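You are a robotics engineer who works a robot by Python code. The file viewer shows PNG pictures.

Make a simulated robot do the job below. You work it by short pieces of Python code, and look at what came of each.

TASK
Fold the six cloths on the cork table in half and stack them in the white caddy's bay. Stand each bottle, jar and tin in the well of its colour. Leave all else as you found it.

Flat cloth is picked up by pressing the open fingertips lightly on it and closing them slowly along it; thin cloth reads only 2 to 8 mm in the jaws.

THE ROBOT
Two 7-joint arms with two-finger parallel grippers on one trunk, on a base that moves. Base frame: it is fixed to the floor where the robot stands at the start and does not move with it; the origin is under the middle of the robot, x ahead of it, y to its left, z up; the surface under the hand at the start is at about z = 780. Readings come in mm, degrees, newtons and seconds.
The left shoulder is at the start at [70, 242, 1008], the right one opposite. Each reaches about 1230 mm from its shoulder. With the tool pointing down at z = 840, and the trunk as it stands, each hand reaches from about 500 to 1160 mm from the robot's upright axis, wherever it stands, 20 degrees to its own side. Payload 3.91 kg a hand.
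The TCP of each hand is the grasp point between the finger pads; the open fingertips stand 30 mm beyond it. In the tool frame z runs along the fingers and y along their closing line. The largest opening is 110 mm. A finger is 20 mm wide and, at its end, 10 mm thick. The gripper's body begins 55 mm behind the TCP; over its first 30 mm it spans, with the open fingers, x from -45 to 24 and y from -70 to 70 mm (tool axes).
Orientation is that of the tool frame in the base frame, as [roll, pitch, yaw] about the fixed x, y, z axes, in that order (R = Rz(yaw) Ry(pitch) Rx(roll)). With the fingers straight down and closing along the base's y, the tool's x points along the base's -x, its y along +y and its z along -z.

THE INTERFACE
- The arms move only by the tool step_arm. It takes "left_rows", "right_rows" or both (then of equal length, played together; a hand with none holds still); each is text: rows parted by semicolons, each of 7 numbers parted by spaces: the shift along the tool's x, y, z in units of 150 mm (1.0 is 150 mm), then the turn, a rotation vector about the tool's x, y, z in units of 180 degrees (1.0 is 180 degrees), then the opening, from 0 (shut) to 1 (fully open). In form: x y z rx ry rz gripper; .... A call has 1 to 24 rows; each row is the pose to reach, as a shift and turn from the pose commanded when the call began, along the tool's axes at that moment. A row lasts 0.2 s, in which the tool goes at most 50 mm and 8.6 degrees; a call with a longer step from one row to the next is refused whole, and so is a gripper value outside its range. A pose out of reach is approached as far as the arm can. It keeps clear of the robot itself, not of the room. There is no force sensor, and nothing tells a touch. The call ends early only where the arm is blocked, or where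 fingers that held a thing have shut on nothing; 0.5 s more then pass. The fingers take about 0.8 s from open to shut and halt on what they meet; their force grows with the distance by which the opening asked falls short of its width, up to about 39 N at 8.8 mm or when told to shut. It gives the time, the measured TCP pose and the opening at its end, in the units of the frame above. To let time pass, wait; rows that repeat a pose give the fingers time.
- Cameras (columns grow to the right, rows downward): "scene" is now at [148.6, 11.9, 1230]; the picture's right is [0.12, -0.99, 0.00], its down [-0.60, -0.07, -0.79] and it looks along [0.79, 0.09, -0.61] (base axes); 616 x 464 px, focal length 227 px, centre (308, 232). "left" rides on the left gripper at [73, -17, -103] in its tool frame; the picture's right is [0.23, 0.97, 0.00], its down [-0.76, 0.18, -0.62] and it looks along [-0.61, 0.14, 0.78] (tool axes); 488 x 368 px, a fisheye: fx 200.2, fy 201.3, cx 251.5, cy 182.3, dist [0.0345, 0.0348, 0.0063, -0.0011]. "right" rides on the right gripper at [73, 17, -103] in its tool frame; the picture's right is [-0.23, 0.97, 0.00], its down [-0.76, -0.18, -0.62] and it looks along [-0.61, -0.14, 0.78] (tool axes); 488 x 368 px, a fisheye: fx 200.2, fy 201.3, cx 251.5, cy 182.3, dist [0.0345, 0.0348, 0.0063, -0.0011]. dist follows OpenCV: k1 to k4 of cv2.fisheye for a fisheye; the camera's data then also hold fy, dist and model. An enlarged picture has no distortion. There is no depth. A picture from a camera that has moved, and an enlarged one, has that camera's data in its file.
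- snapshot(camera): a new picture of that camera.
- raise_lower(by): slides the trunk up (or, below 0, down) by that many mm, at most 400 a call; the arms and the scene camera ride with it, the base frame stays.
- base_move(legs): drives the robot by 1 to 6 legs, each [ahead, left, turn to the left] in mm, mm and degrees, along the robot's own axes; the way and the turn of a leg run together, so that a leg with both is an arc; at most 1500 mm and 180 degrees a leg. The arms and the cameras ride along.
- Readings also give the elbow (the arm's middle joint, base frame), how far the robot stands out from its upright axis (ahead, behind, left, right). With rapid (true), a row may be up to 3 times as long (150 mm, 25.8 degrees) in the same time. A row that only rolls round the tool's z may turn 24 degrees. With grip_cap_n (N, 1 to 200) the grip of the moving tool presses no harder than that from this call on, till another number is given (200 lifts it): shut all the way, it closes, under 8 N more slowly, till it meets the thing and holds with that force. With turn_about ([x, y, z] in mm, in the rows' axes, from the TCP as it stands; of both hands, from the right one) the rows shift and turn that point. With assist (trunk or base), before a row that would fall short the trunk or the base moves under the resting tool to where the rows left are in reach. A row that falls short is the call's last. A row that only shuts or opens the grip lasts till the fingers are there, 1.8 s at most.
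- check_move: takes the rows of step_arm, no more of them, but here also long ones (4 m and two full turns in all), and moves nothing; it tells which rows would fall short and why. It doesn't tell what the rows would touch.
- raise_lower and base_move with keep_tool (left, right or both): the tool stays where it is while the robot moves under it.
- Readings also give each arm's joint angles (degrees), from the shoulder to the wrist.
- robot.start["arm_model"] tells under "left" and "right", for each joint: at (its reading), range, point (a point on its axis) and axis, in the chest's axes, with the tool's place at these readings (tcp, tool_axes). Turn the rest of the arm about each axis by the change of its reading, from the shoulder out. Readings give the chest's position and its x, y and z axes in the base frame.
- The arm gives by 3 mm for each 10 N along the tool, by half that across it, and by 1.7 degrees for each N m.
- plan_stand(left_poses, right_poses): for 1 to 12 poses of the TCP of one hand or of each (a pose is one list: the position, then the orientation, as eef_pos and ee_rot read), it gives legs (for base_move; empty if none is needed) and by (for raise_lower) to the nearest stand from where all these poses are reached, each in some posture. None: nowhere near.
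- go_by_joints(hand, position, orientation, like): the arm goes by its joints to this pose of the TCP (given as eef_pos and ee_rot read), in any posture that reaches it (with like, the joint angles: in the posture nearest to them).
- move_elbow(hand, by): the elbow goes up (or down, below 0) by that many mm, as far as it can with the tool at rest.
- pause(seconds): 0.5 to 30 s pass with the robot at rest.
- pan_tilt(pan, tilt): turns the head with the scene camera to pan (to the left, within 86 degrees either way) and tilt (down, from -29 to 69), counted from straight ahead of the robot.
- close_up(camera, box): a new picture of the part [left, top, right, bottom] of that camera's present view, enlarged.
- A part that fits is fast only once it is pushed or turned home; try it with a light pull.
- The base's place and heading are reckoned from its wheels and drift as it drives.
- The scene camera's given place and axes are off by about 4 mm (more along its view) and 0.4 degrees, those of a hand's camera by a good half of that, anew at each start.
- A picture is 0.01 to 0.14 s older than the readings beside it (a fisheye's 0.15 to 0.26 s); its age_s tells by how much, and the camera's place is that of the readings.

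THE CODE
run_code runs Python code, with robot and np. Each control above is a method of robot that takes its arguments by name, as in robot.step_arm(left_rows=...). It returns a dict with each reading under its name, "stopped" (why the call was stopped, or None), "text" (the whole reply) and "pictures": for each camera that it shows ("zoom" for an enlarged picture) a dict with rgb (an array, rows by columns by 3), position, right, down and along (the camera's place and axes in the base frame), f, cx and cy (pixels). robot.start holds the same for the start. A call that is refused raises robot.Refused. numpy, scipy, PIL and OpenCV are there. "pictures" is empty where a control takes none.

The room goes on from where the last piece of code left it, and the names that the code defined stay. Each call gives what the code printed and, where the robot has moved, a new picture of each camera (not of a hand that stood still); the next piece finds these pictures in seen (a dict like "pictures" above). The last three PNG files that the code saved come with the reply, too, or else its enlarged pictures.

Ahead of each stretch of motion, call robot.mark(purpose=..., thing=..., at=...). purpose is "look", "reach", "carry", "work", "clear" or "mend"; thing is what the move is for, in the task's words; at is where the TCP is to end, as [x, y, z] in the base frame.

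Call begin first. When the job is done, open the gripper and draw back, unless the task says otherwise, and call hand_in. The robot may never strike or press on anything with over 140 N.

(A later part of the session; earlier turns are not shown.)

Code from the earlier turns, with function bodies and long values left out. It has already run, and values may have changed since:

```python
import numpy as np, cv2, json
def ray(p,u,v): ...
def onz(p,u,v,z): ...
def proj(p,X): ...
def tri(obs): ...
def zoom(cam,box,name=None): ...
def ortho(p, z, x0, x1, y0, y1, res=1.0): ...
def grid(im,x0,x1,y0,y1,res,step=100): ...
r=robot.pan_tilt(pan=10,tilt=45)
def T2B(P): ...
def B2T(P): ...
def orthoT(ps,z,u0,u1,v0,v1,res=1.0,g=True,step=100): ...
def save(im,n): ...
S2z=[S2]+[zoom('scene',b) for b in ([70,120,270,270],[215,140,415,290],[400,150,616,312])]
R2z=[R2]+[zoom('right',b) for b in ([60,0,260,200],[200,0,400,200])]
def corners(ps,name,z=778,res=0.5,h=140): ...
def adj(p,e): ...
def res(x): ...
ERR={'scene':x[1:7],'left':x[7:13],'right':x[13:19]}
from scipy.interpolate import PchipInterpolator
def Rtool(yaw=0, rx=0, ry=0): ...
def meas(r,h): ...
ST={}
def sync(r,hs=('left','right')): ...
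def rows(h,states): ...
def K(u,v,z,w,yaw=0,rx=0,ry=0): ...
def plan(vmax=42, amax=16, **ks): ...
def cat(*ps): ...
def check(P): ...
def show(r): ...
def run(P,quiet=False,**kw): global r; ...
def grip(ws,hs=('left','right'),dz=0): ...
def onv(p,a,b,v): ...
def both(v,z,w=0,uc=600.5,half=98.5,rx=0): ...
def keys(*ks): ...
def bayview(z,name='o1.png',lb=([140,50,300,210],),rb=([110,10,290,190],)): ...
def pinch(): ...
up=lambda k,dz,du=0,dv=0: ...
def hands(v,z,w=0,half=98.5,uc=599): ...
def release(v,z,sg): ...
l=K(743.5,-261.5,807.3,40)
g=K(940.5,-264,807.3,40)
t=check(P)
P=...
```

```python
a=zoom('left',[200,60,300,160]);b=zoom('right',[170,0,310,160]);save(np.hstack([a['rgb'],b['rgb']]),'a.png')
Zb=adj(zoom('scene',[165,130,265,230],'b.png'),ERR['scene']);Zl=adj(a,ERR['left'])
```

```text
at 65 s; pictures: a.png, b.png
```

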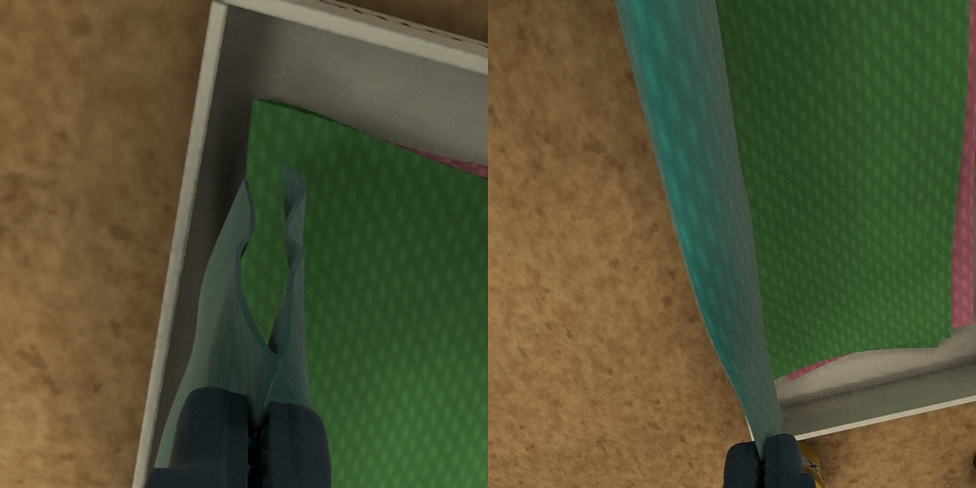

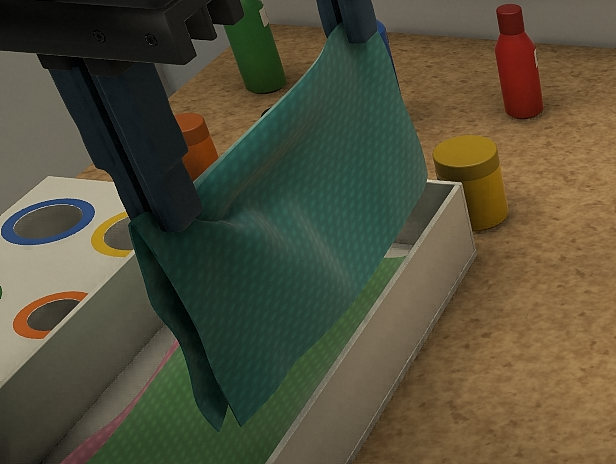

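```python
robot.mark(purpose='carry',thing='teal cloth',at=T2B([698,37,838]).tolist())
P=plan(vmax=20,amax=9,**keys(hands(-69,944,half=99.5),hands(-44,921,half=99.5),hands(37,838,half=99.5)))
print(len(P['left']));run(P)
zoom('scene',[110,140,290,275],'a.png')
a=zoom('left',[110,70,290,210]);b=zoom('right',[90,20,290,200]);save(np.hstack([a['rgb'],b['rgb']]),'b.png')
```

```text
12
left at [499.1  35.6 839.9] err [-0.4 -1.4  1.9] rot err 0.2 w 2.1 j [100.6, 88.1, -96.8, 134.9, 92.3, -92.6, 47.1] elb [ 125.1  368.5 1014. ]
right at [698.   35.4 839.3] err [-0.5 -1.6  1.3] rot err 0.3 w 2.2 j [99.1, -18.2, -98.6, 62.8, -77.4, 83.5, -100.3] elb [ 563.  -454.2 1083. ]
t 68.1 stopped None chest z 1007.7
at 68 s; pictures: scene, right, left, a.png, b.png
```

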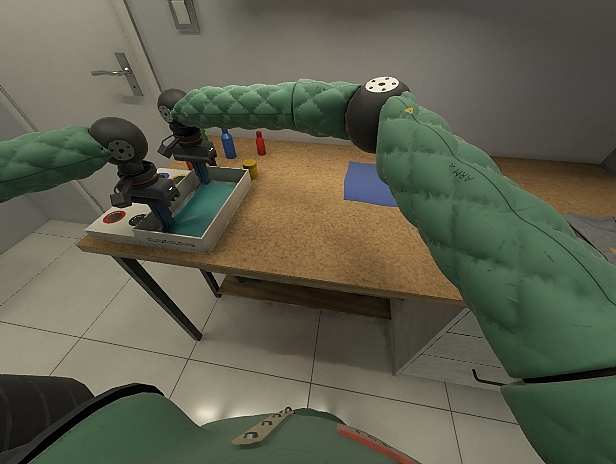

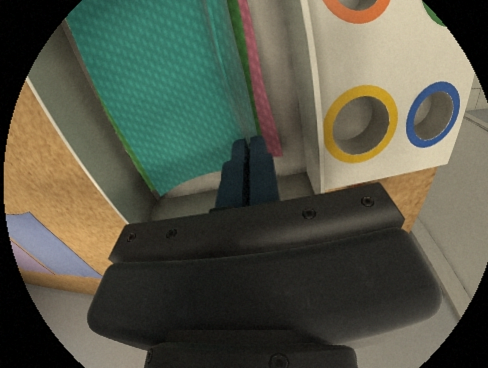

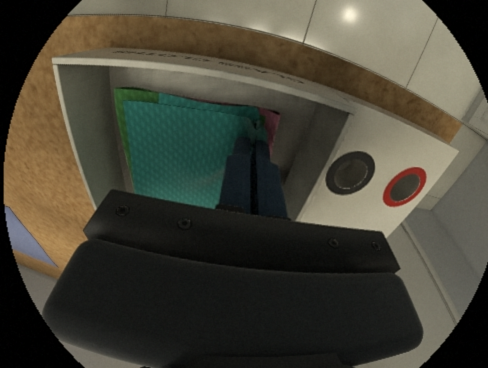

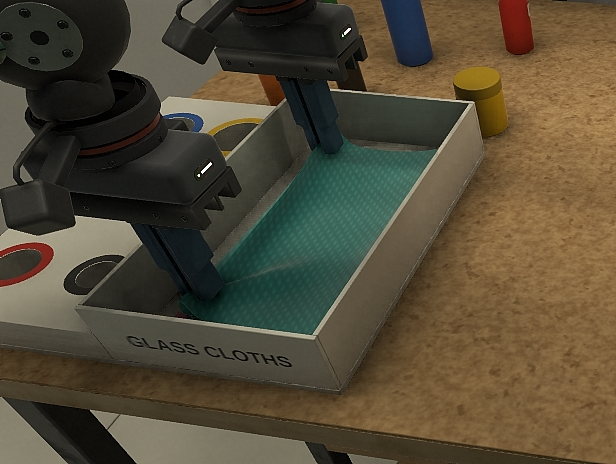

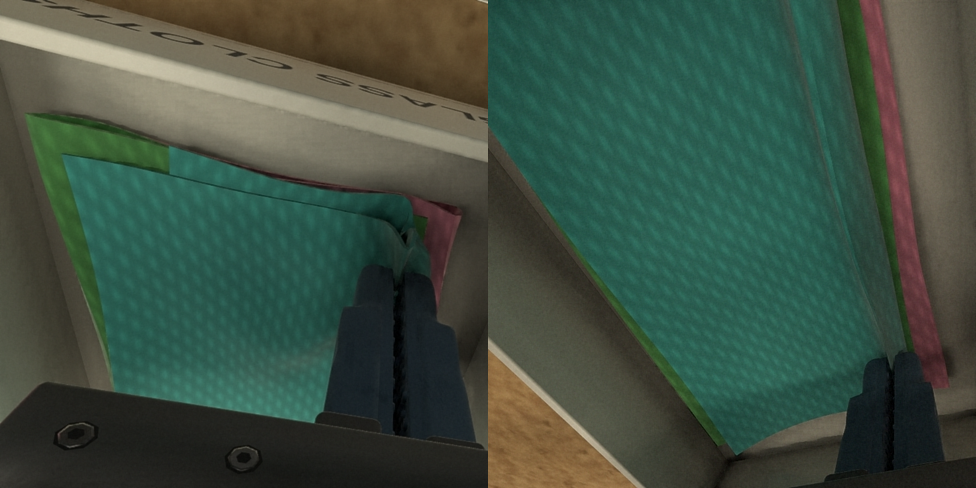

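```python
for p,q in [((220,431),(286,166)),((241,427),(244,180))]:
    X,e=tri([(Zb,*p),(Zl,*q)]);print(B2T(X),e)
_=bayview(800,lb=([110,70,290,210],),rb=([70,10,290,210],))
```

```text
[478.2 -70.2 851.6] [np.float64(0.6), np.float64(0.6)]
[483.4 -79.7 851.6] [np.float64(0.3), np.float64(0.3)]
at 68 s; pictures: o1.png
```

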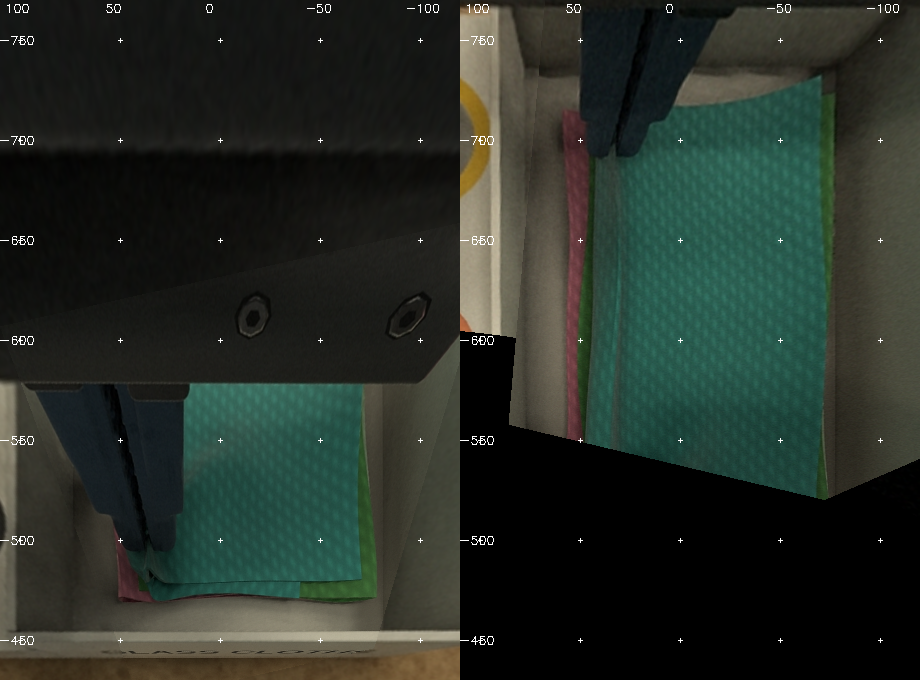

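```python
robot.mark(purpose='mend',thing='teal cloth',at=T2B([698,42,842]).tolist())
P=plan(vmax=26,amax=10,**keys(hands(-50,930,half=99.5),hands(-80,968,half=99.5)))
run(P)
zoom('scene',[140,130,280,235],'a.png')
a=zoom('left',[200,60,300,160]);b=zoom('right',[170,0,310,160]);save(np.hstack([a['rgb'],b['rgb']]),'b.png')
```

```text
left at [498.9 -81.  969.9] err [-0.6 -1.   1.9] rot err 0.1 w 2.1 j [111.6, 74.0, -91.0, 136.3, 107.9, -99.4, 63.9] elb [ 242.2  338.6 1075. ]
right at [698.1 -81.6 969.2] err [-0.4 -1.6  1.2] rot err 0.2 w 2.2 j [106.7, -4.7, -92.8, 77.5, -73.2, 89.2, -98.3] elb [ 578.9 -576.2 1160. ]
t 70.5 stopped None chest z 1006.8
at 71 s; pictures: scene, right, left, a.png, b.png
```

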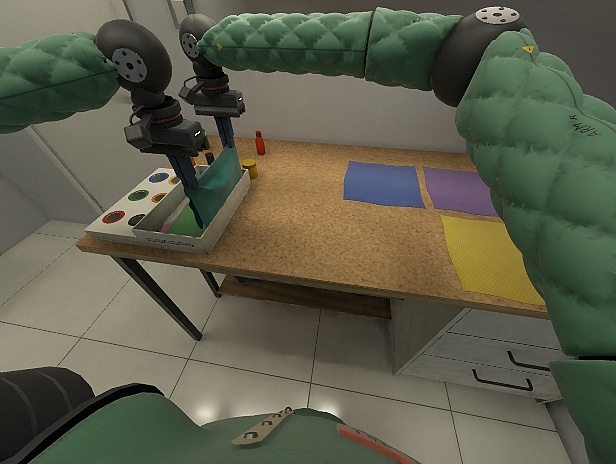

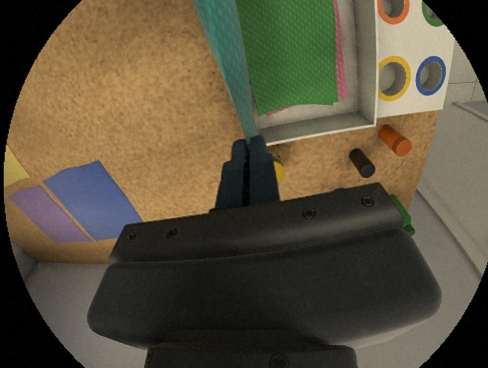

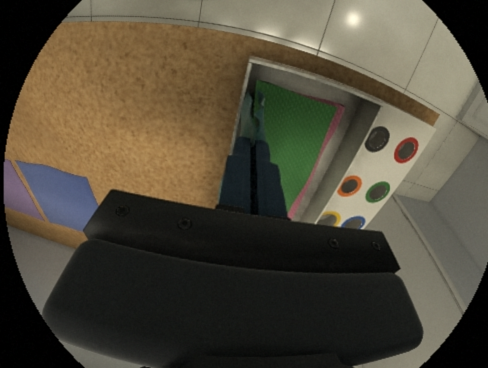

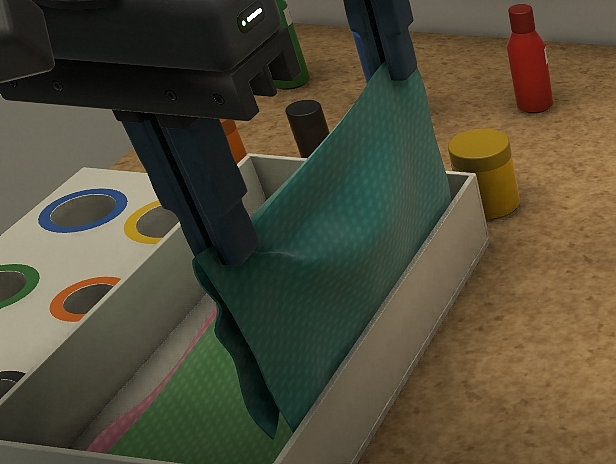

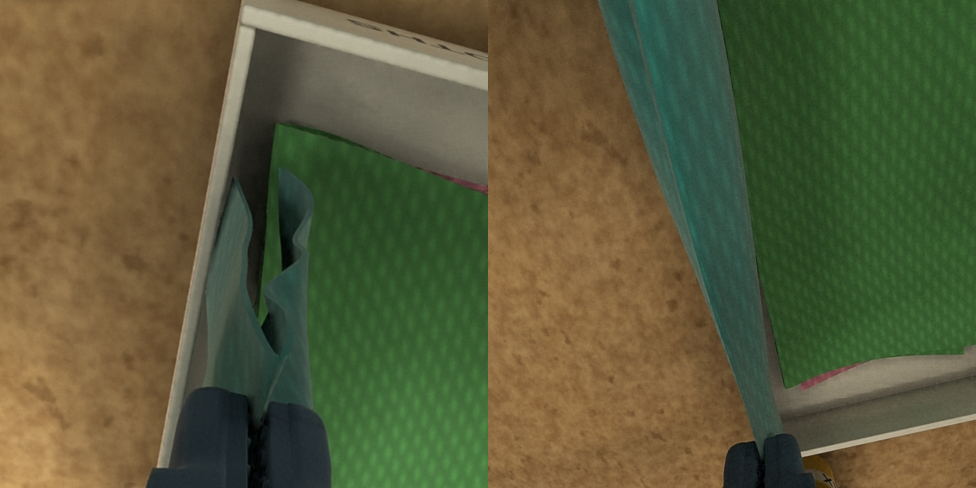

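```python
robot.mark(purpose='carry',thing='teal cloth',at=T2B([698,42,842]).tolist())
P=plan(vmax=18,amax=8,**keys(hands(-72,952,half=99.5),hands(-30,926,half=99.5),hands(42,842,half=99.5)))
print(P['left'][:,1:3].tolist());run(P)
zoom('scene',[110,140,290,275],'a.png')
_=bayview(802,lb=([110,70,290,210],),rb=([70,10,290,210],))
```

```text
[[-77.19467844349478, 960.8345865576865], [-68.4272078511852, 948.342890713473], [-53.73537477368689, 939.2565503144172], [-38.26436674918961, 931.4758435444518], [-24.305374966985987, 921.2837289395327], [-11.38524070284494, 909.7521729320797], [0.8893222041415996, 897.5360726026238], [12.442259393992149, 884.6357198345305], [23.195484625526607, 871.0618982992161], [33.07205253773486, 856.837745533842], [39.13352181888719, 847.0112627496351], [42.00000000000001, 841.9999999999999]]
left at [499.   40.4 844.1] err [-0.5 -1.6  2.1] rot err 0.1 w 2.1 j [99.9, 88.5, -95.5, 134.7, 92.6, -93.1, 46.4] elb [ 121.   369.1 1014. ]
right at [697.9  40.3 843.7] err [-0.6 -1.7  1.7] rot err 0.2 w 2.2 j [99.2, -18.8, -98.1, 61.9, -77.4, 83.9, -100.5] elb [ 560.5 -449.4 1083. ]
t 74.2 stopped None chest z 1007.5
at 74 s; pictures: scene, right, left, a.png, o1.png
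```

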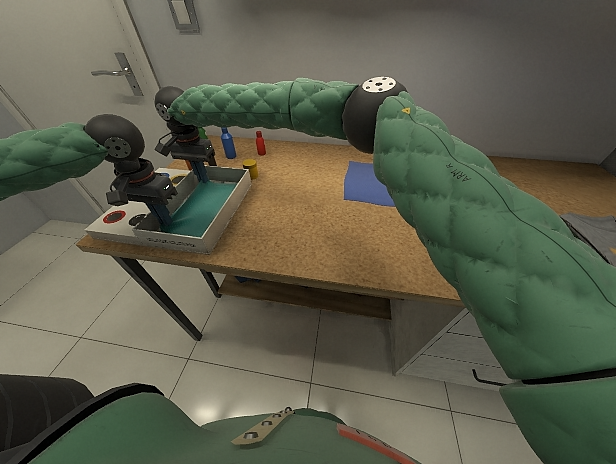

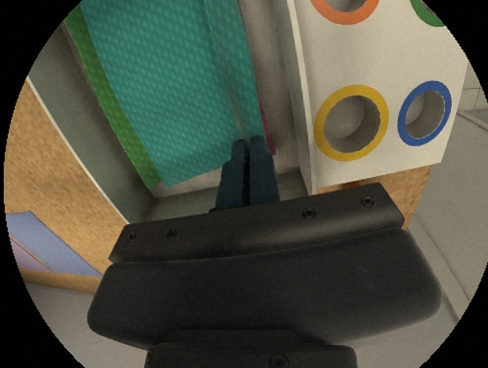

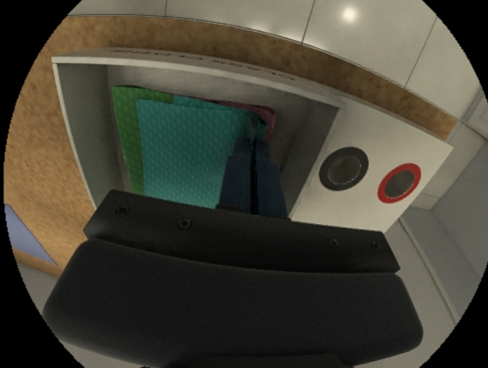

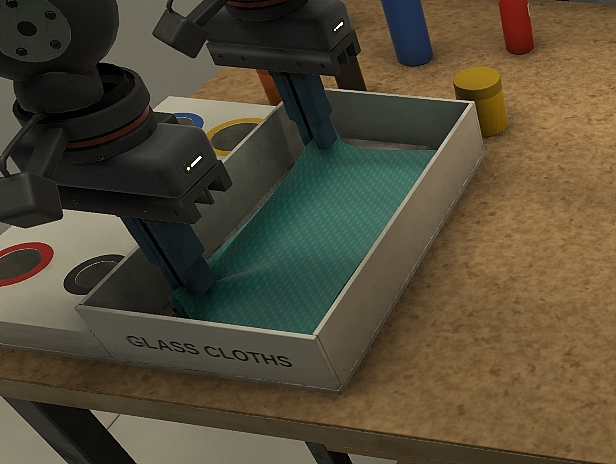

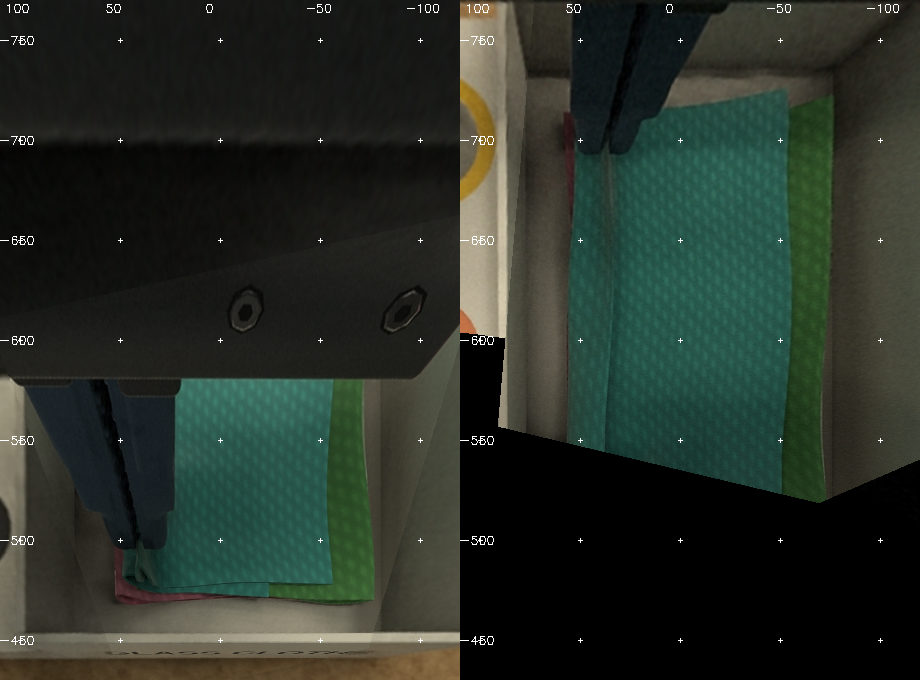

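```python
a=zoom('left',[155,80,215,130]);b=zoom('left',[220,85,290,155]);save(np.hstack([a['rgb'],b['rgb']]),'b.png')
a=zoom('right',[120,140,200,210]);b=zoom('right',[200,60,290,170]);save(np.hstack([a['rgb'],b['rgb']]),'a.png')
zoom('scene',[150,185,225,240],'c.png')
```

```text
at 74 s; pictures: b.png, a.png, c.png
```

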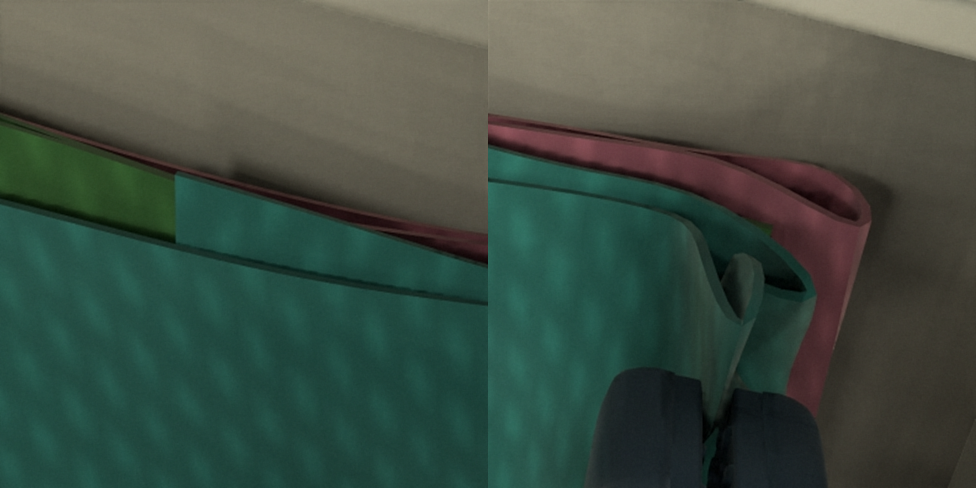

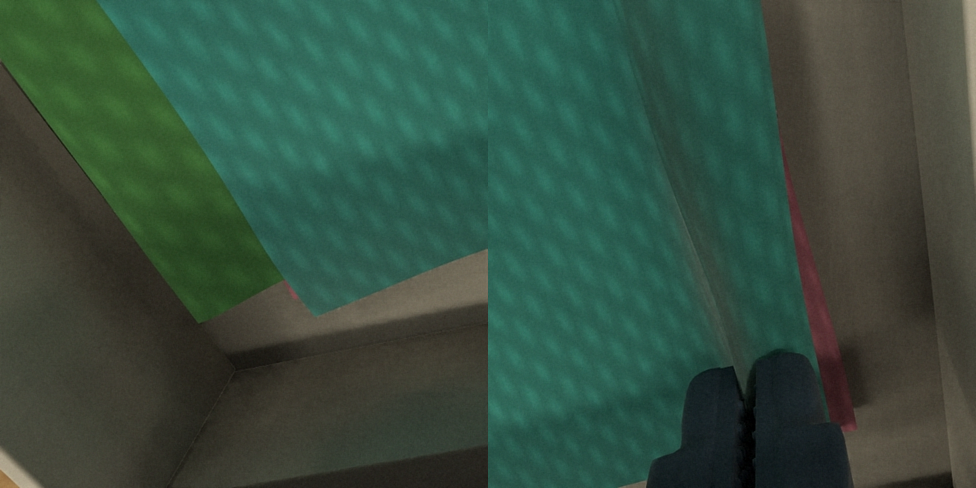

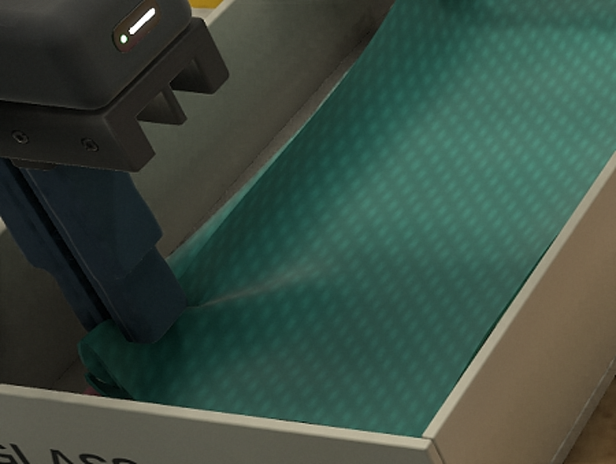

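```python
robot.mark(purpose='mend',thing='teal cloth',at=T2B([698,39,837]).tolist())
run(plan(vmax=26,amax=10,**keys(hands(-50,930,half=99.5),hands(-80,956,half=99.5))),quiet=True)
P=plan(vmax=18,amax=8,**keys(hands(-78,933,half=99.5),hands(-58,910,half=99.5),hands(20,841,half=99.5),hands(39,837,half=99.5)))
print(P['left'][:,1:3].round().tolist());run(P)
zoom('scene',[110,140,290,275],'a.png')
_=bayview(798,lb=([110,70,290,210],),rb=([70,10,290,210],))
```

```text
[[-80.0, 948.0], [-78.0, 933.0], [-68.0, 919.0], [-56.0, 907.0], [-44.0, 895.0], [-32.0, 882.0], [-21.0, 869.0], [-8.0, 857.0], [6.0, 847.0], [22.0, 840.0], [33.0, 838.0], [39.0, 837.0]]
left at [498.9  38.1 838.4] err [-0.6 -0.9  1.4] rot err 0.1 w 2.1 j [99.0, 88.4, -95.3, 134.8, 92.1, -92.5, 46.8] elb [ 123.   369.3 1013. ]
right at [698.3  37.4 838.7] err [-0.2 -1.6  1.7] rot err 0.3 w 2.2 j [98.7, -18.4, -98.0, 62.4, -78.0, 83.9, -100.4] elb [ 562.8 -452.2 1079. ]
t 79.3 stopped None chest z 1007.6
at 79 s; pictures: scene, right, left, a.png, o1.png
```

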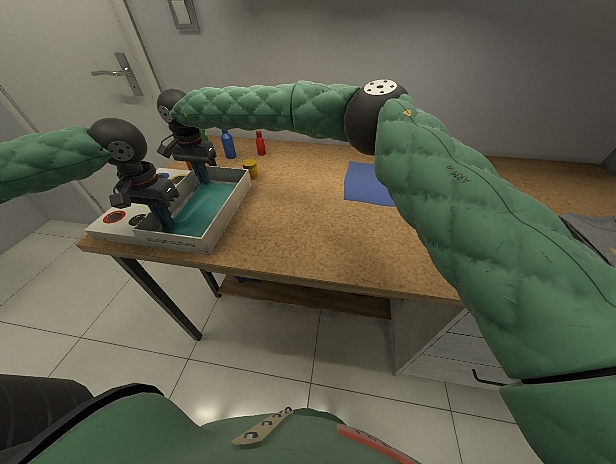

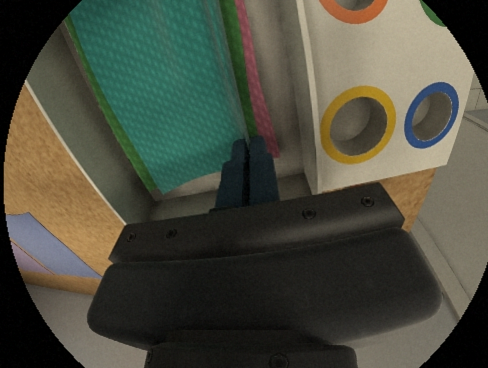

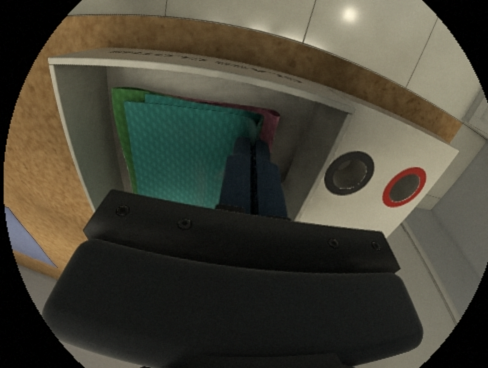

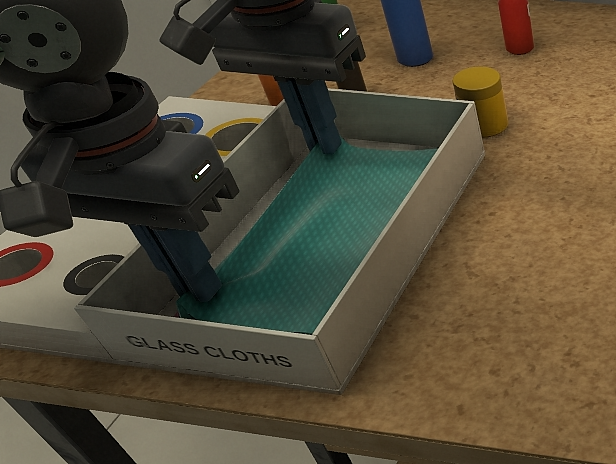

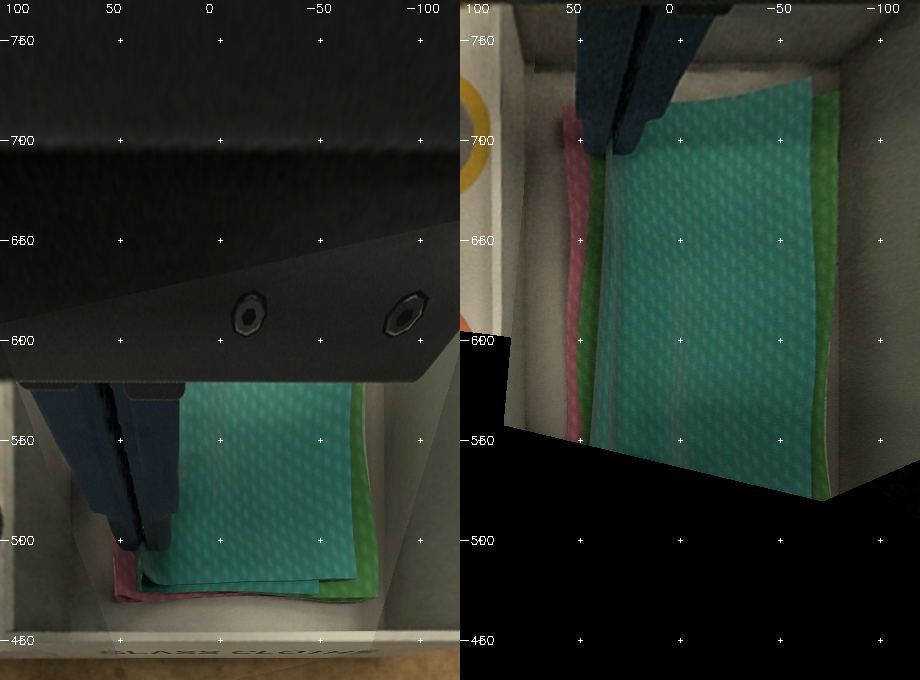

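```python
robot.mark(purpose='carry',thing='teal cloth',at=T2B([698,46,835]).tolist())
ks=[hands(43,836,0,half=99.5),hands(46,835,0,half=99.5),hands(46,835,18,half=99.5)]
run({h:np.array(k) for h,k in keys(*ks).items()},quiet=True)
robot.mark(purpose='clear',thing='teal cloth',at=T2B([698,40,912]).tolist())
run(plan(vmax=30,amax=10,**keys(hands(50,858,20,half=99.5),hands(40,912,30,half=99.5))))
zoom('scene',[110,140,290,275],'a.png')
_=bayview(800)
```

```text
left at [498.5  38.8 913.8] err [-1.  -1.2  1.8] rot err 0.3 w 29.1 j [102.7, 87.5, -89.0, 133.7, 99.2, -99.2, 47.2] elb [ 129.2  368.  1023. ]
right at [698.5  38.9 913.5] err [-0.  -1.1  1.5] rot err 0.4 w 30.1 j [103.4, -18.6, -95.4, 61.1, -74.8, 87.3, -101.3] elb [ 554.5 -450.1 1122. ]
t 81.8 stopped None chest z 1008.3
at 82 s; pictures: scene, right, left, a.png, o1.png
```

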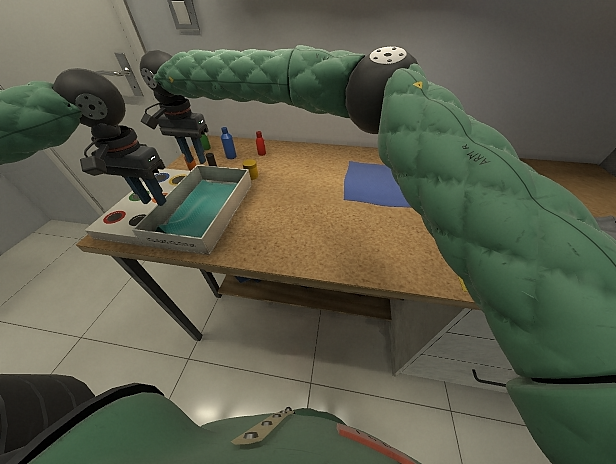

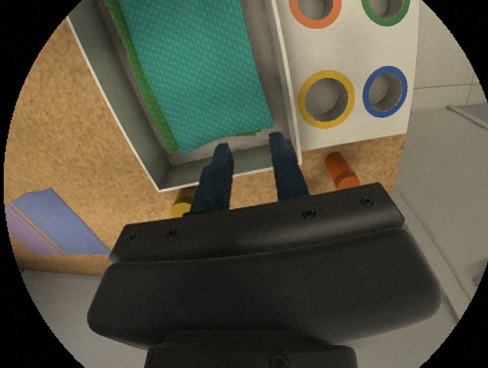

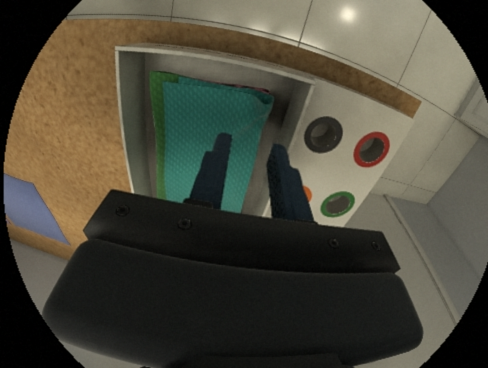

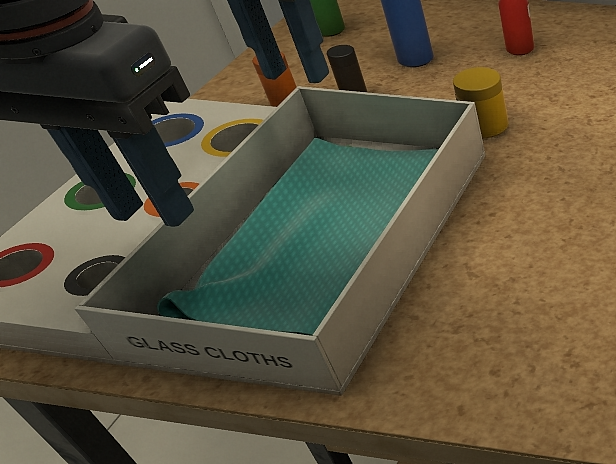

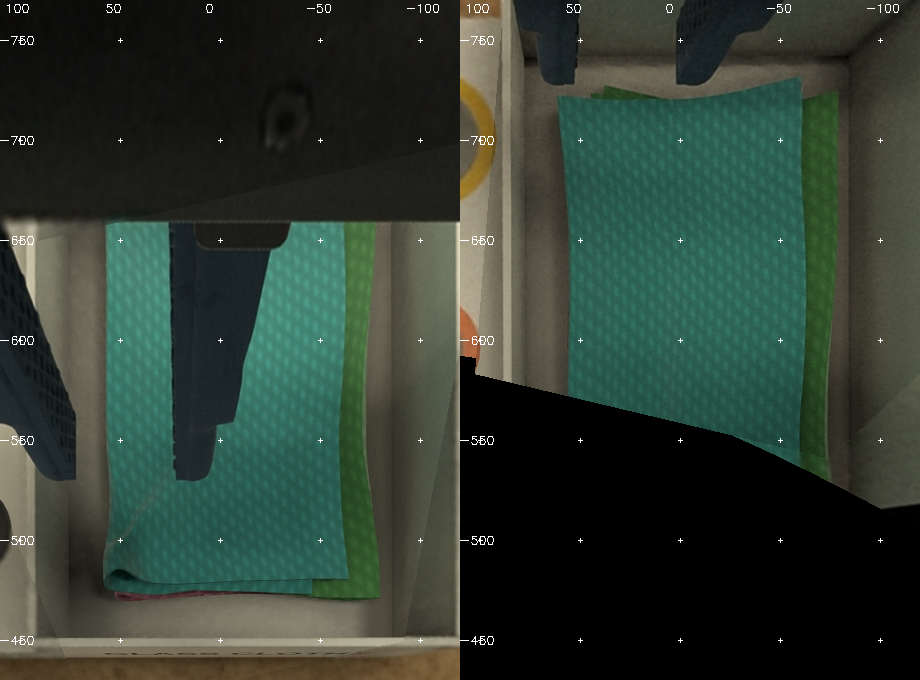

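```python
Zl=adj(zoom('left',[230,70,290,130],'a.png'),ERR['left'])
Zb=adj(zoom('scene',[145,195,215,245],'b.png'),ERR['scene'])
```

```text
at 82 s; pictures: a.png, b.png
```

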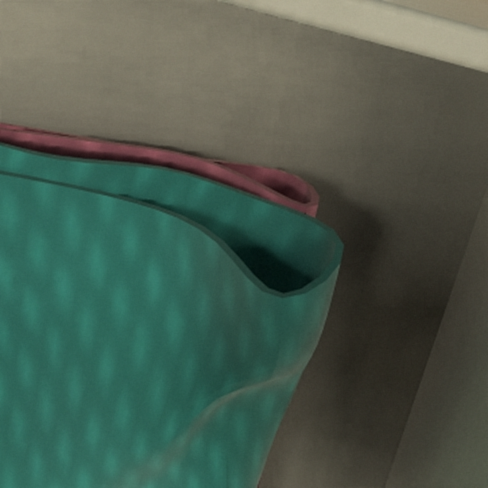

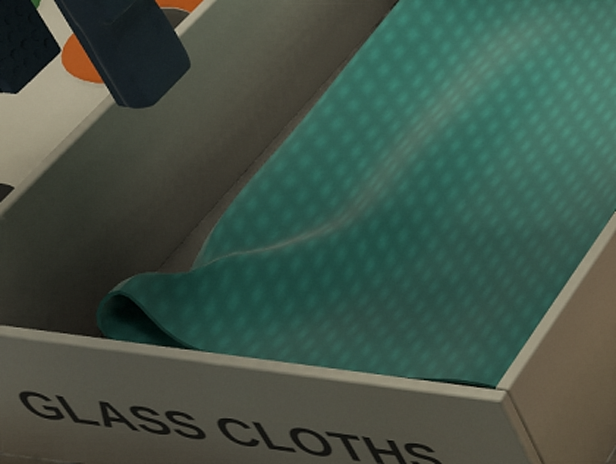

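```python
for p,q in [((120,292),(283,294)),((97,318),(342,250))]:
    X,e=tri([(Zb,*p),(Zl,*q)]);print(B2T(X),e)
for uv,v in [((190,272),50),((330,225),25),((420,125),10)]: print(onv(Zb,*uv,v))
```

```text
[481.5  48.8 816.6] [np.float64(0.3), np.float64(0.3)]
[475.9  56.  810. ] [np.float64(0.6), np.float64(0.6)]
[506.3  50.  801.3]
[537.7  25.  796.1]
[574.3  10.  808.8]
at 82 s; pictures: none, as the robot has not moved
```

```python
robot.mark(purpose='work',thing='teal cloth (flatten the fold)',at=T2B([489,45,828]).tolist())
P=cat(plan(vmax=26,amax=10,left=[K(491,43,875,0),K(489,45,828,0)]))
run(P,quiet=True);print(B2T(r['left_eef_pos']),r['left_width'])
robot.mark(purpose='clear',thing='teal cloth',at=T2B([499,30,915]).tolist())
run(plan(vmax=30,amax=12,left=[K(489,45,860,0),K(499,30,915,20)]))
zoom('scene',[110,140,290,275],'a.png');zoom('left',[150,60,310,160],'b.png')
```

```text
[488.2  43.8 829. ] 0.0
left at [498.6  28.5 916.9] err [-0.4 -1.5  1.9] rot err 0.2 w 19.9 j [99.2, 86.5, -85.0, 134.2, 99.6, -99.7, 48.8] elb [ 139.3  367.1 1023. ]
right at [697.9  38.7 913.5] err [-0.6 -1.3  1.5] rot err 0.4 w 30.1 j [103.4, -18.5, -95.4, 61.2, -74.8, 87.3, -101.2] elb [ 554.6 -451.1 1122. ]
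t 84.9 stopped None chest z 1008.3
at 85 s; pictures: scene, left, a.png, b.png
```

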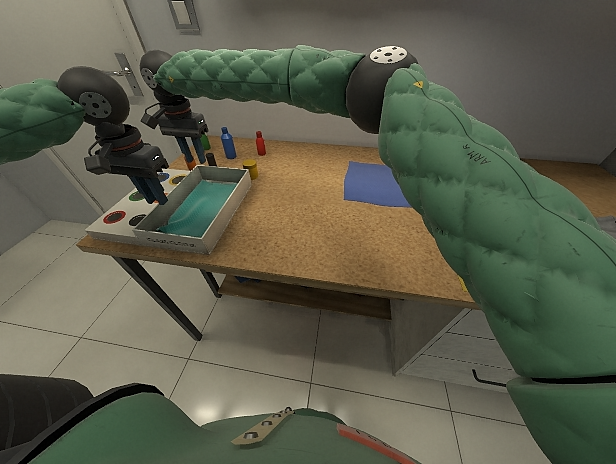

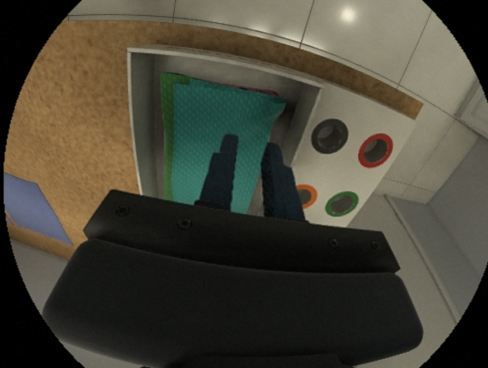

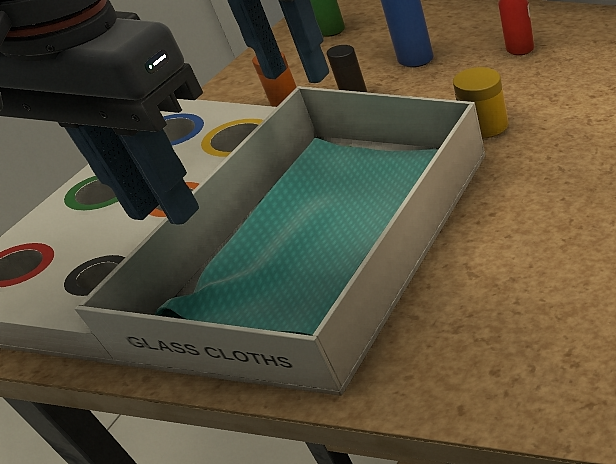

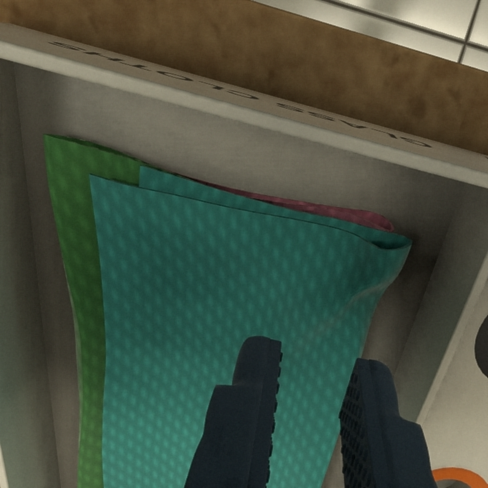

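```python
SA=[adj(p,ERR['scene']) for p in S2z];RA=[adj(p,ERR['right']) for p in R2z]
def edge_u(ps,v,u0,inside):
    im=orthoT(ps,778.7,u0-16,u0+16,v-6,v+6,0.25,g=False).astype(float).mean(1);ch=im/(im.sum(1,keepdims=True)+1e-6)
    a,b=ch[:12].mean(0),ch[-12:].mean(0);d=b-a;f=np.clip((ch-a)@d/(d@d),0,1)
    return u0+16-0.25*(f<0.5).sum()
for n,(uc,vc) in dict(blue=(847.4,-536.5),yellow=(567.8,-812.1),purple=(848,-811.8)).items():
    for dv in (101,2.5,-96):
        e=[(edge_u(ps,vc+dv,uc-127,1),edge_u(ps,vc+dv,uc+121,0)) for ps in (SA,RA)]
        print(n,vc+dv,[(a,b,(a+b)/2) for a,b in e])
def pair(u,v,z,w,yaw,half=98.5):
    c,s_=np.cos(np.radians(yaw)),np.sin(np.radians(yaw))
    return K(u-half*c,v-half*s_,z,w,yaw),K(u+half*c,v+half*s_,z,w,yaw)
l=K(848,-432.5,807.3,40,-90);g=K(845,-629.5,807.3,40,-90)
P=plan(vmax=44,amax=14,**keys(pair(640,-120,935,30,-12),pair(740,-320,935,36,-52),pair(830,-490,895,40,-85),(up(l,25),up(g,25)),(l,g)))
print(len(P['left']),check(P));print(P['left'][:,:4],P['right'][:,:4])
```

```text
blue -435.5 [(np.float64(722.65), np.float64(971.65), np.float64(847.15)), (np.float64(720.4), np.float64(971.9), np.float64(846.15))]
blue -534.0 [(np.float64(712.9), np.float64(967.15), np.float64(840.025)), (np.float64(713.4), np.float64(966.9), np.float64(840.15))]
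blue -632.5 [(np.float64(718.9), np.float64(966.65), np.float64(842.775)), (np.float64(718.9), np.float64(966.15), np.float64(842.525))]
code38:4: RuntimeWarning: invalid value encountered in divide
  a,b=ch[:12].mean(0),ch[-12:].mean(0);d=b-a;f=np.clip((ch-a)@d/(d@d),0,1)
yellow -711.1 [(np.float64(443.54999999999995), np.float64(694.55), np.float64(569.05)), (np.float64(456.79999999999995), np.float64(693.3), np.float64(575.05))]
yellow -809.6 [(np.float64(432.79999999999995), np.float64(689.55), np.float64(561.175)), (np.float64(456.79999999999995), np.float64(688.05), np.float64(572.425))]
yellow -908.1 [(np.float64(438.79999999999995), np.float64(688.3), np.float64(563.55)), (np.float64(456.79999999999995), np.float64(687.55), np.float64(572.175))]
purple -710.8 [(np.float64(724.0), np.float64(973.25), np.float64(848.625)), (np.float64(724.0), np.float64(973.0), np.float64(848.5))]
purple -809.3 [(np.float64(714.75), np.float64(968.25), np.float64(841.5)), (np.float64(714.0), np.float64(971.0), np.float64(842.5))]
purple -907.8 [(np.float64(720.0), np.float64(969.5), np.float64(844.75)), (np.float64(719.5), np.float64(967.75), np.float64(843.625))]
21 every row is in reach
[[ 500.8   19.9  917.    -0.4]
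 [ 505.3   -0.1  921.1   -1.5]
 [ 513.8  -29.2  926.9   -3.8]
 [ 524.6  -58.5  931.8   -6.7]
 [ 537.   -86.3  934.6  -10.2]
 [ 550.9 -112.1  935.   -14.1]
 [ 568.  -135.3  935.   -19.2]
 [ 588.  -156.8  935.   -25.3]
 [ 610.3 -177.7  935.   -32.1]
 [ 634.2 -199.2  935.   -39.3]
 [ 659.3 -222.3  935.   -46.5]
 [ 685.1 -248.4  934.9  -53.5]
 [ 713.9 -277.4  932.2  -60.7]
 [ 743.5 -307.   926.6  -67.8]
 [ 772.6 -336.4  918.6  -74.4]
 [ 800.4 -366.3  907.7  -80.6]
 [ 824.8 -396.6  891.8  -85.7]
 [ 841.  -421.1  864.5  -88.7]
 [ 847.8 -432.1  837.5  -90. ]
 [ 848.  -432.5  817.4  -90. ]
 [ 848.  -432.5  807.3  -90. ]] [[ 701.    27.   914.4   -0.4]
 [ 706.2    1.1  919.1   -1.5]
 [ 714.1  -37.9  925.7   -3.8]
 [ 722.7  -78.8  931.3   -6.7]
 [ 731.7 -119.9  934.5  -10.2]
 [ 741.1 -161.   935.   -14.1]
 [ 751.2 -202.   935.   -19.2]
 [ 761.8 -242.8  935.   -25.3]
 [ 772.5 -283.7  935.   -32.1]
 [ 783.1 -324.5  935.   -39.3]
 [ 793.2 -365.5  935.   -46.5]
 [ 802.6 -406.6  934.9  -53.5]
 [ 811.4 -447.7  932.2  -60.7]
 [ 819.4 -486.6  926.6  -67.8]
 [ 826.7 -523.6  918.6  -74.4]
 [ 833.5 -559.1  907.7  -80.6]
 [ 839.4 -593.3  891.8  -85.7]
 [ 843.3 -618.3  864.5  -88.7]
 [ 844.9 -629.1  837.5  -90. ]
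 [ 845.  -629.5  817.4  -90. ]
 [ 845.  -629.5  807.3  -90. ]]
at 85 s; pictures: scene
```

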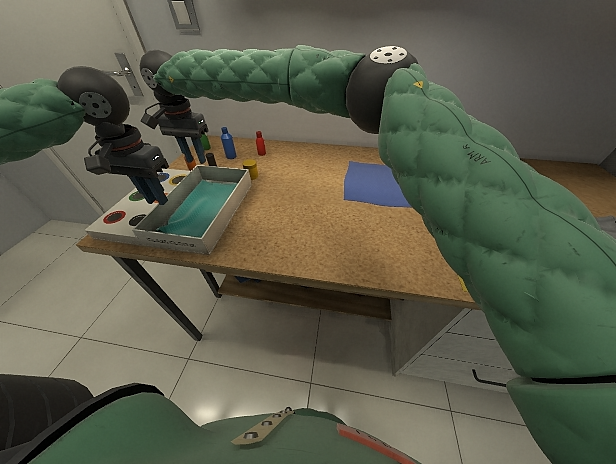

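```python
l=K(847.5,-432.5,807.3,40,-90);g=K(843.5,-629.5,807.3,40,-90)
P=plan(vmax=44,amax=14,**keys(pair(640,-120,935,30,-12),pair(740,-320,935,36,-52),pair(830,-490,895,40,-85),(up(l,25),up(g,25)),(l,g)))
robot.mark(purpose='reach',thing='blue cloth',at=T2B(g[:3]).tolist())
run(P)
robot.mark(purpose='work',thing='blue cloth',at=T2B(g[:3]).tolist())
run(pinch())
zoom('scene',[320,130,460,235],'a.png')
```

```text
left at [ 846.7 -436.   811.6] err [-0.8 -3.5  4.3] rot err 0.2 w 39.3 j [90.1, 22.2, -89.9, 85.8, 89.5, -89.9, -26.0] elb [ 583.1   -3.  1010. ]
right at [ 842.8 -633.2  811.6] err [-0.7 -3.7  4.3] rot err 0.2 w 39.1 j [104.2, 40.6, -110.1, 93.4, -80.1, 78.3, -40.2] elb [ 486.4 -983.3 1102. ]
t 89.9 stopped None chest z 1007.9
left at [ 847.  -436.2  811.6] err [-0.5 -3.7  2.8] rot err 0.2 w 2.2 j [90.1, 22.1, -89.9, 85.8, 89.5, -90.0, -26.1] elb [ 583.2   -4.  1010. ]
right at [ 842.8 -632.8  811.6] err [-0.7 -3.3  2.8] rot err 0.2 w 2.4 j [104.2, 40.6, -110.1, 93.6, -80.3, 78.3, -40.0] elb [ 486.4 -983.3 1102. ]
t 92.9 stopped None chest z 1007.8
at 93 s; pictures: scene, right, left, a.png
```

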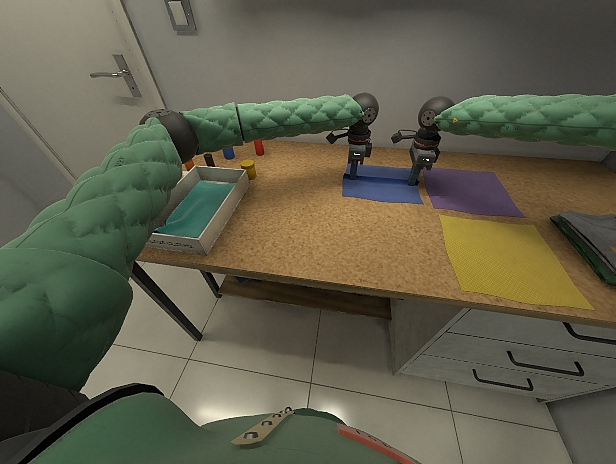

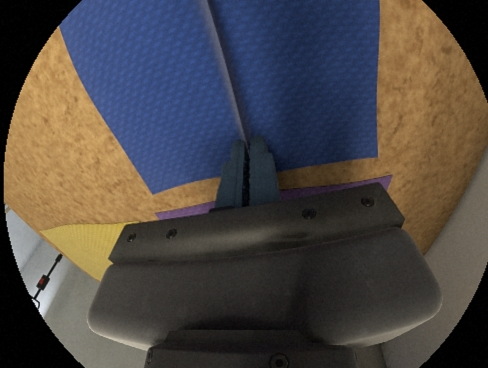

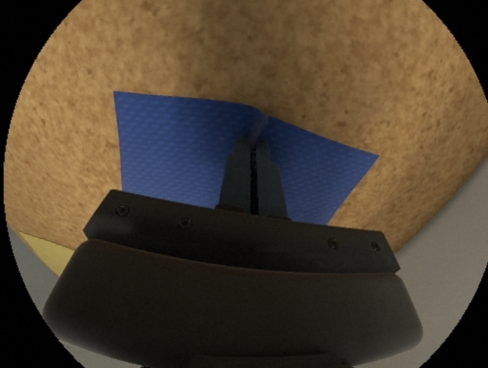

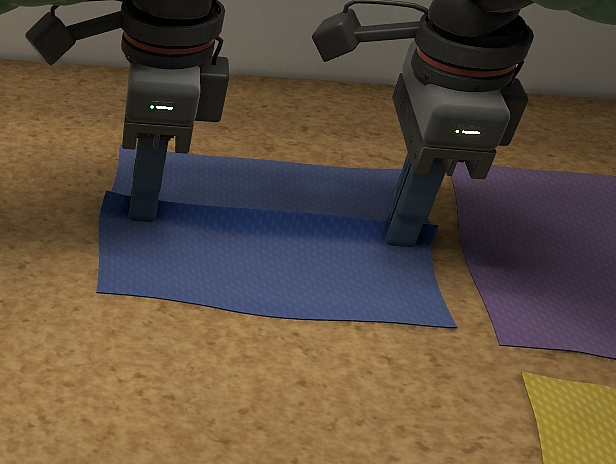

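```python
def pairplan(ks,vmax=36,amax=10,half=98.5):
    # ks: (u,v,z,yaw) of the middle between the hands; the span between the pinches stays the same
    a,b=ST['left'],ST['right'];m=(a+b)/2;d=b[:2]-a[:2];sk=np.degrees(np.arctan2(d[1],d[0]))-m[3];h0=np.linalg.norm(d)/2
    A=np.array([[m[0],m[1],m[2],m[3],sk,h0]]+[[*k,sk if i==0 else 0,h0 if i==0 else half] for i,k in enumerate(ks)],float)
    def toh(A):
        an=np.radians(A[:,3]+A[:,4]);o=np.stack([np.cos(an),np.sin(an)],1)*A[:,5:6];z=np.zeros((len(A),3))
        return {'left':np.hstack([A[:,:2]-o,A[:,2:4],z]),'right':np.hstack([A[:,:2]+o,A[:,2:4],z])}
    def dist(A): return np.max([np.maximum(np.linalg.norm(np.diff(x[:,:3],axis=0),axis=1),abs(np.diff(x[:,3]))*5.6) for x in toh(A).values()],0)+1e-9
    t=np.r_[0,np.cumsum(dist(A))];F=PchipInterpolator(t,A);tt=np.linspace(0,t[-1],600);sl=np.r_[0,np.cumsum(dist(F(tt)))];L=sl[-1]
    for n in range(1,200):
        v=np.array([min(vmax,amax*(i+1),amax*0.75*(n-i)) for i in range(n)],float)
        if v.sum()>=L: break
    return toh(F(np.interp(np.cumsum(v)/v.sum()*L,sl,tt)))
P=pairplan([(843,-530,900,-90),(800,-480,985,-78),(650,-230,997,-25),(598,-60,997,-3),(597,62,990,0)],vmax=42)
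t=check(P);print(len(P['left']),t)
if 'every row is in reach' in t:
    robot.mark(purpose='carry',thing='blue cloth (folded in half)',at=T2B([696,62,990]).tolist())
    run(P)
    Zb=adj(zoom('scene',[110,110,290,245],'a.png'),ERR['scene']);a=zoom('left',[200,60,300,160]);b=zoom('right',[170,0,310,160]);save(np.hstack([a['rgb'],b['rgb']]),'b.png');Zl=adj(a,ERR['left'])
```

```text
25 right hand would fall short: row 24 (row 24: the arm would meet the robot's body; short by 7.0 mm and 0.0 degrees; the last pose is in reach with the trunk moved by 50.0 mm; with assist the robot looks for a place from which the rows are in reach)
at 93 s; pictures: scene
```

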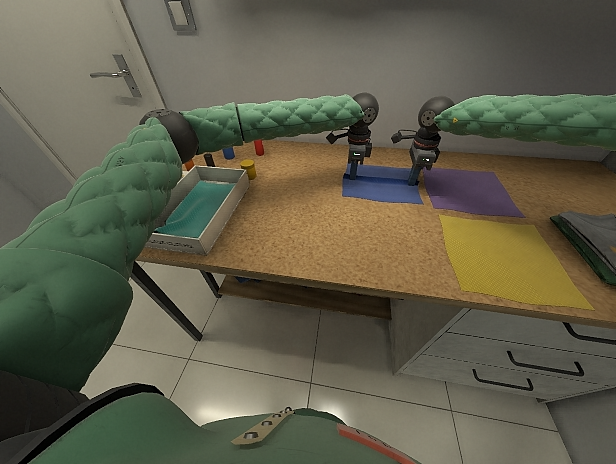

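```python
P=pairplan([(843,-530,900,-90),(800,-480,985,-78),(650,-230,997,-25),(598,-60,995,-3),(597,54,980,0)],vmax=43)
t=check(P);print(len(P['left']),t)
if 'every row is in reach' in t:
    robot.mark(purpose='carry',thing='blue cloth (folded in half)',at=T2B([696,54,980]).tolist())
    run(P)
    Zb=adj(zoom('scene',[110,110,290,245],'a.png'),ERR['scene']);a=zoom('left',[200,60,300,160]);b=zoom('right',[170,0,310,160]);save(np.hstack([a['rgb'],b['rgb']]),'b.png');Zl=adj(a,ERR['left'])
```

```text
25 every row is in reach
left at [498.4  52.1 982.1] err [-0.1 -1.9  2.1] rot err 0.2 w 2.1 j [105.3, 86.5, -83.1, 130.8, 104.7, -106.0, 46.6] elb [ 136.5  366.8 1033. ]
right at [695.4  52.1 981.8] err [-0.1 -1.9  1.8] rot err 0.3 w 2.2 j [107.3, -20.6, -92.7, 56.6, -72.2, 91.3, -103.1] elb [ 537.5 -432.9 1155. ]
t 99.0 stopped None chest z 1009.1
at 100 s; pictures: scene, right, left, a.png, b.png
```

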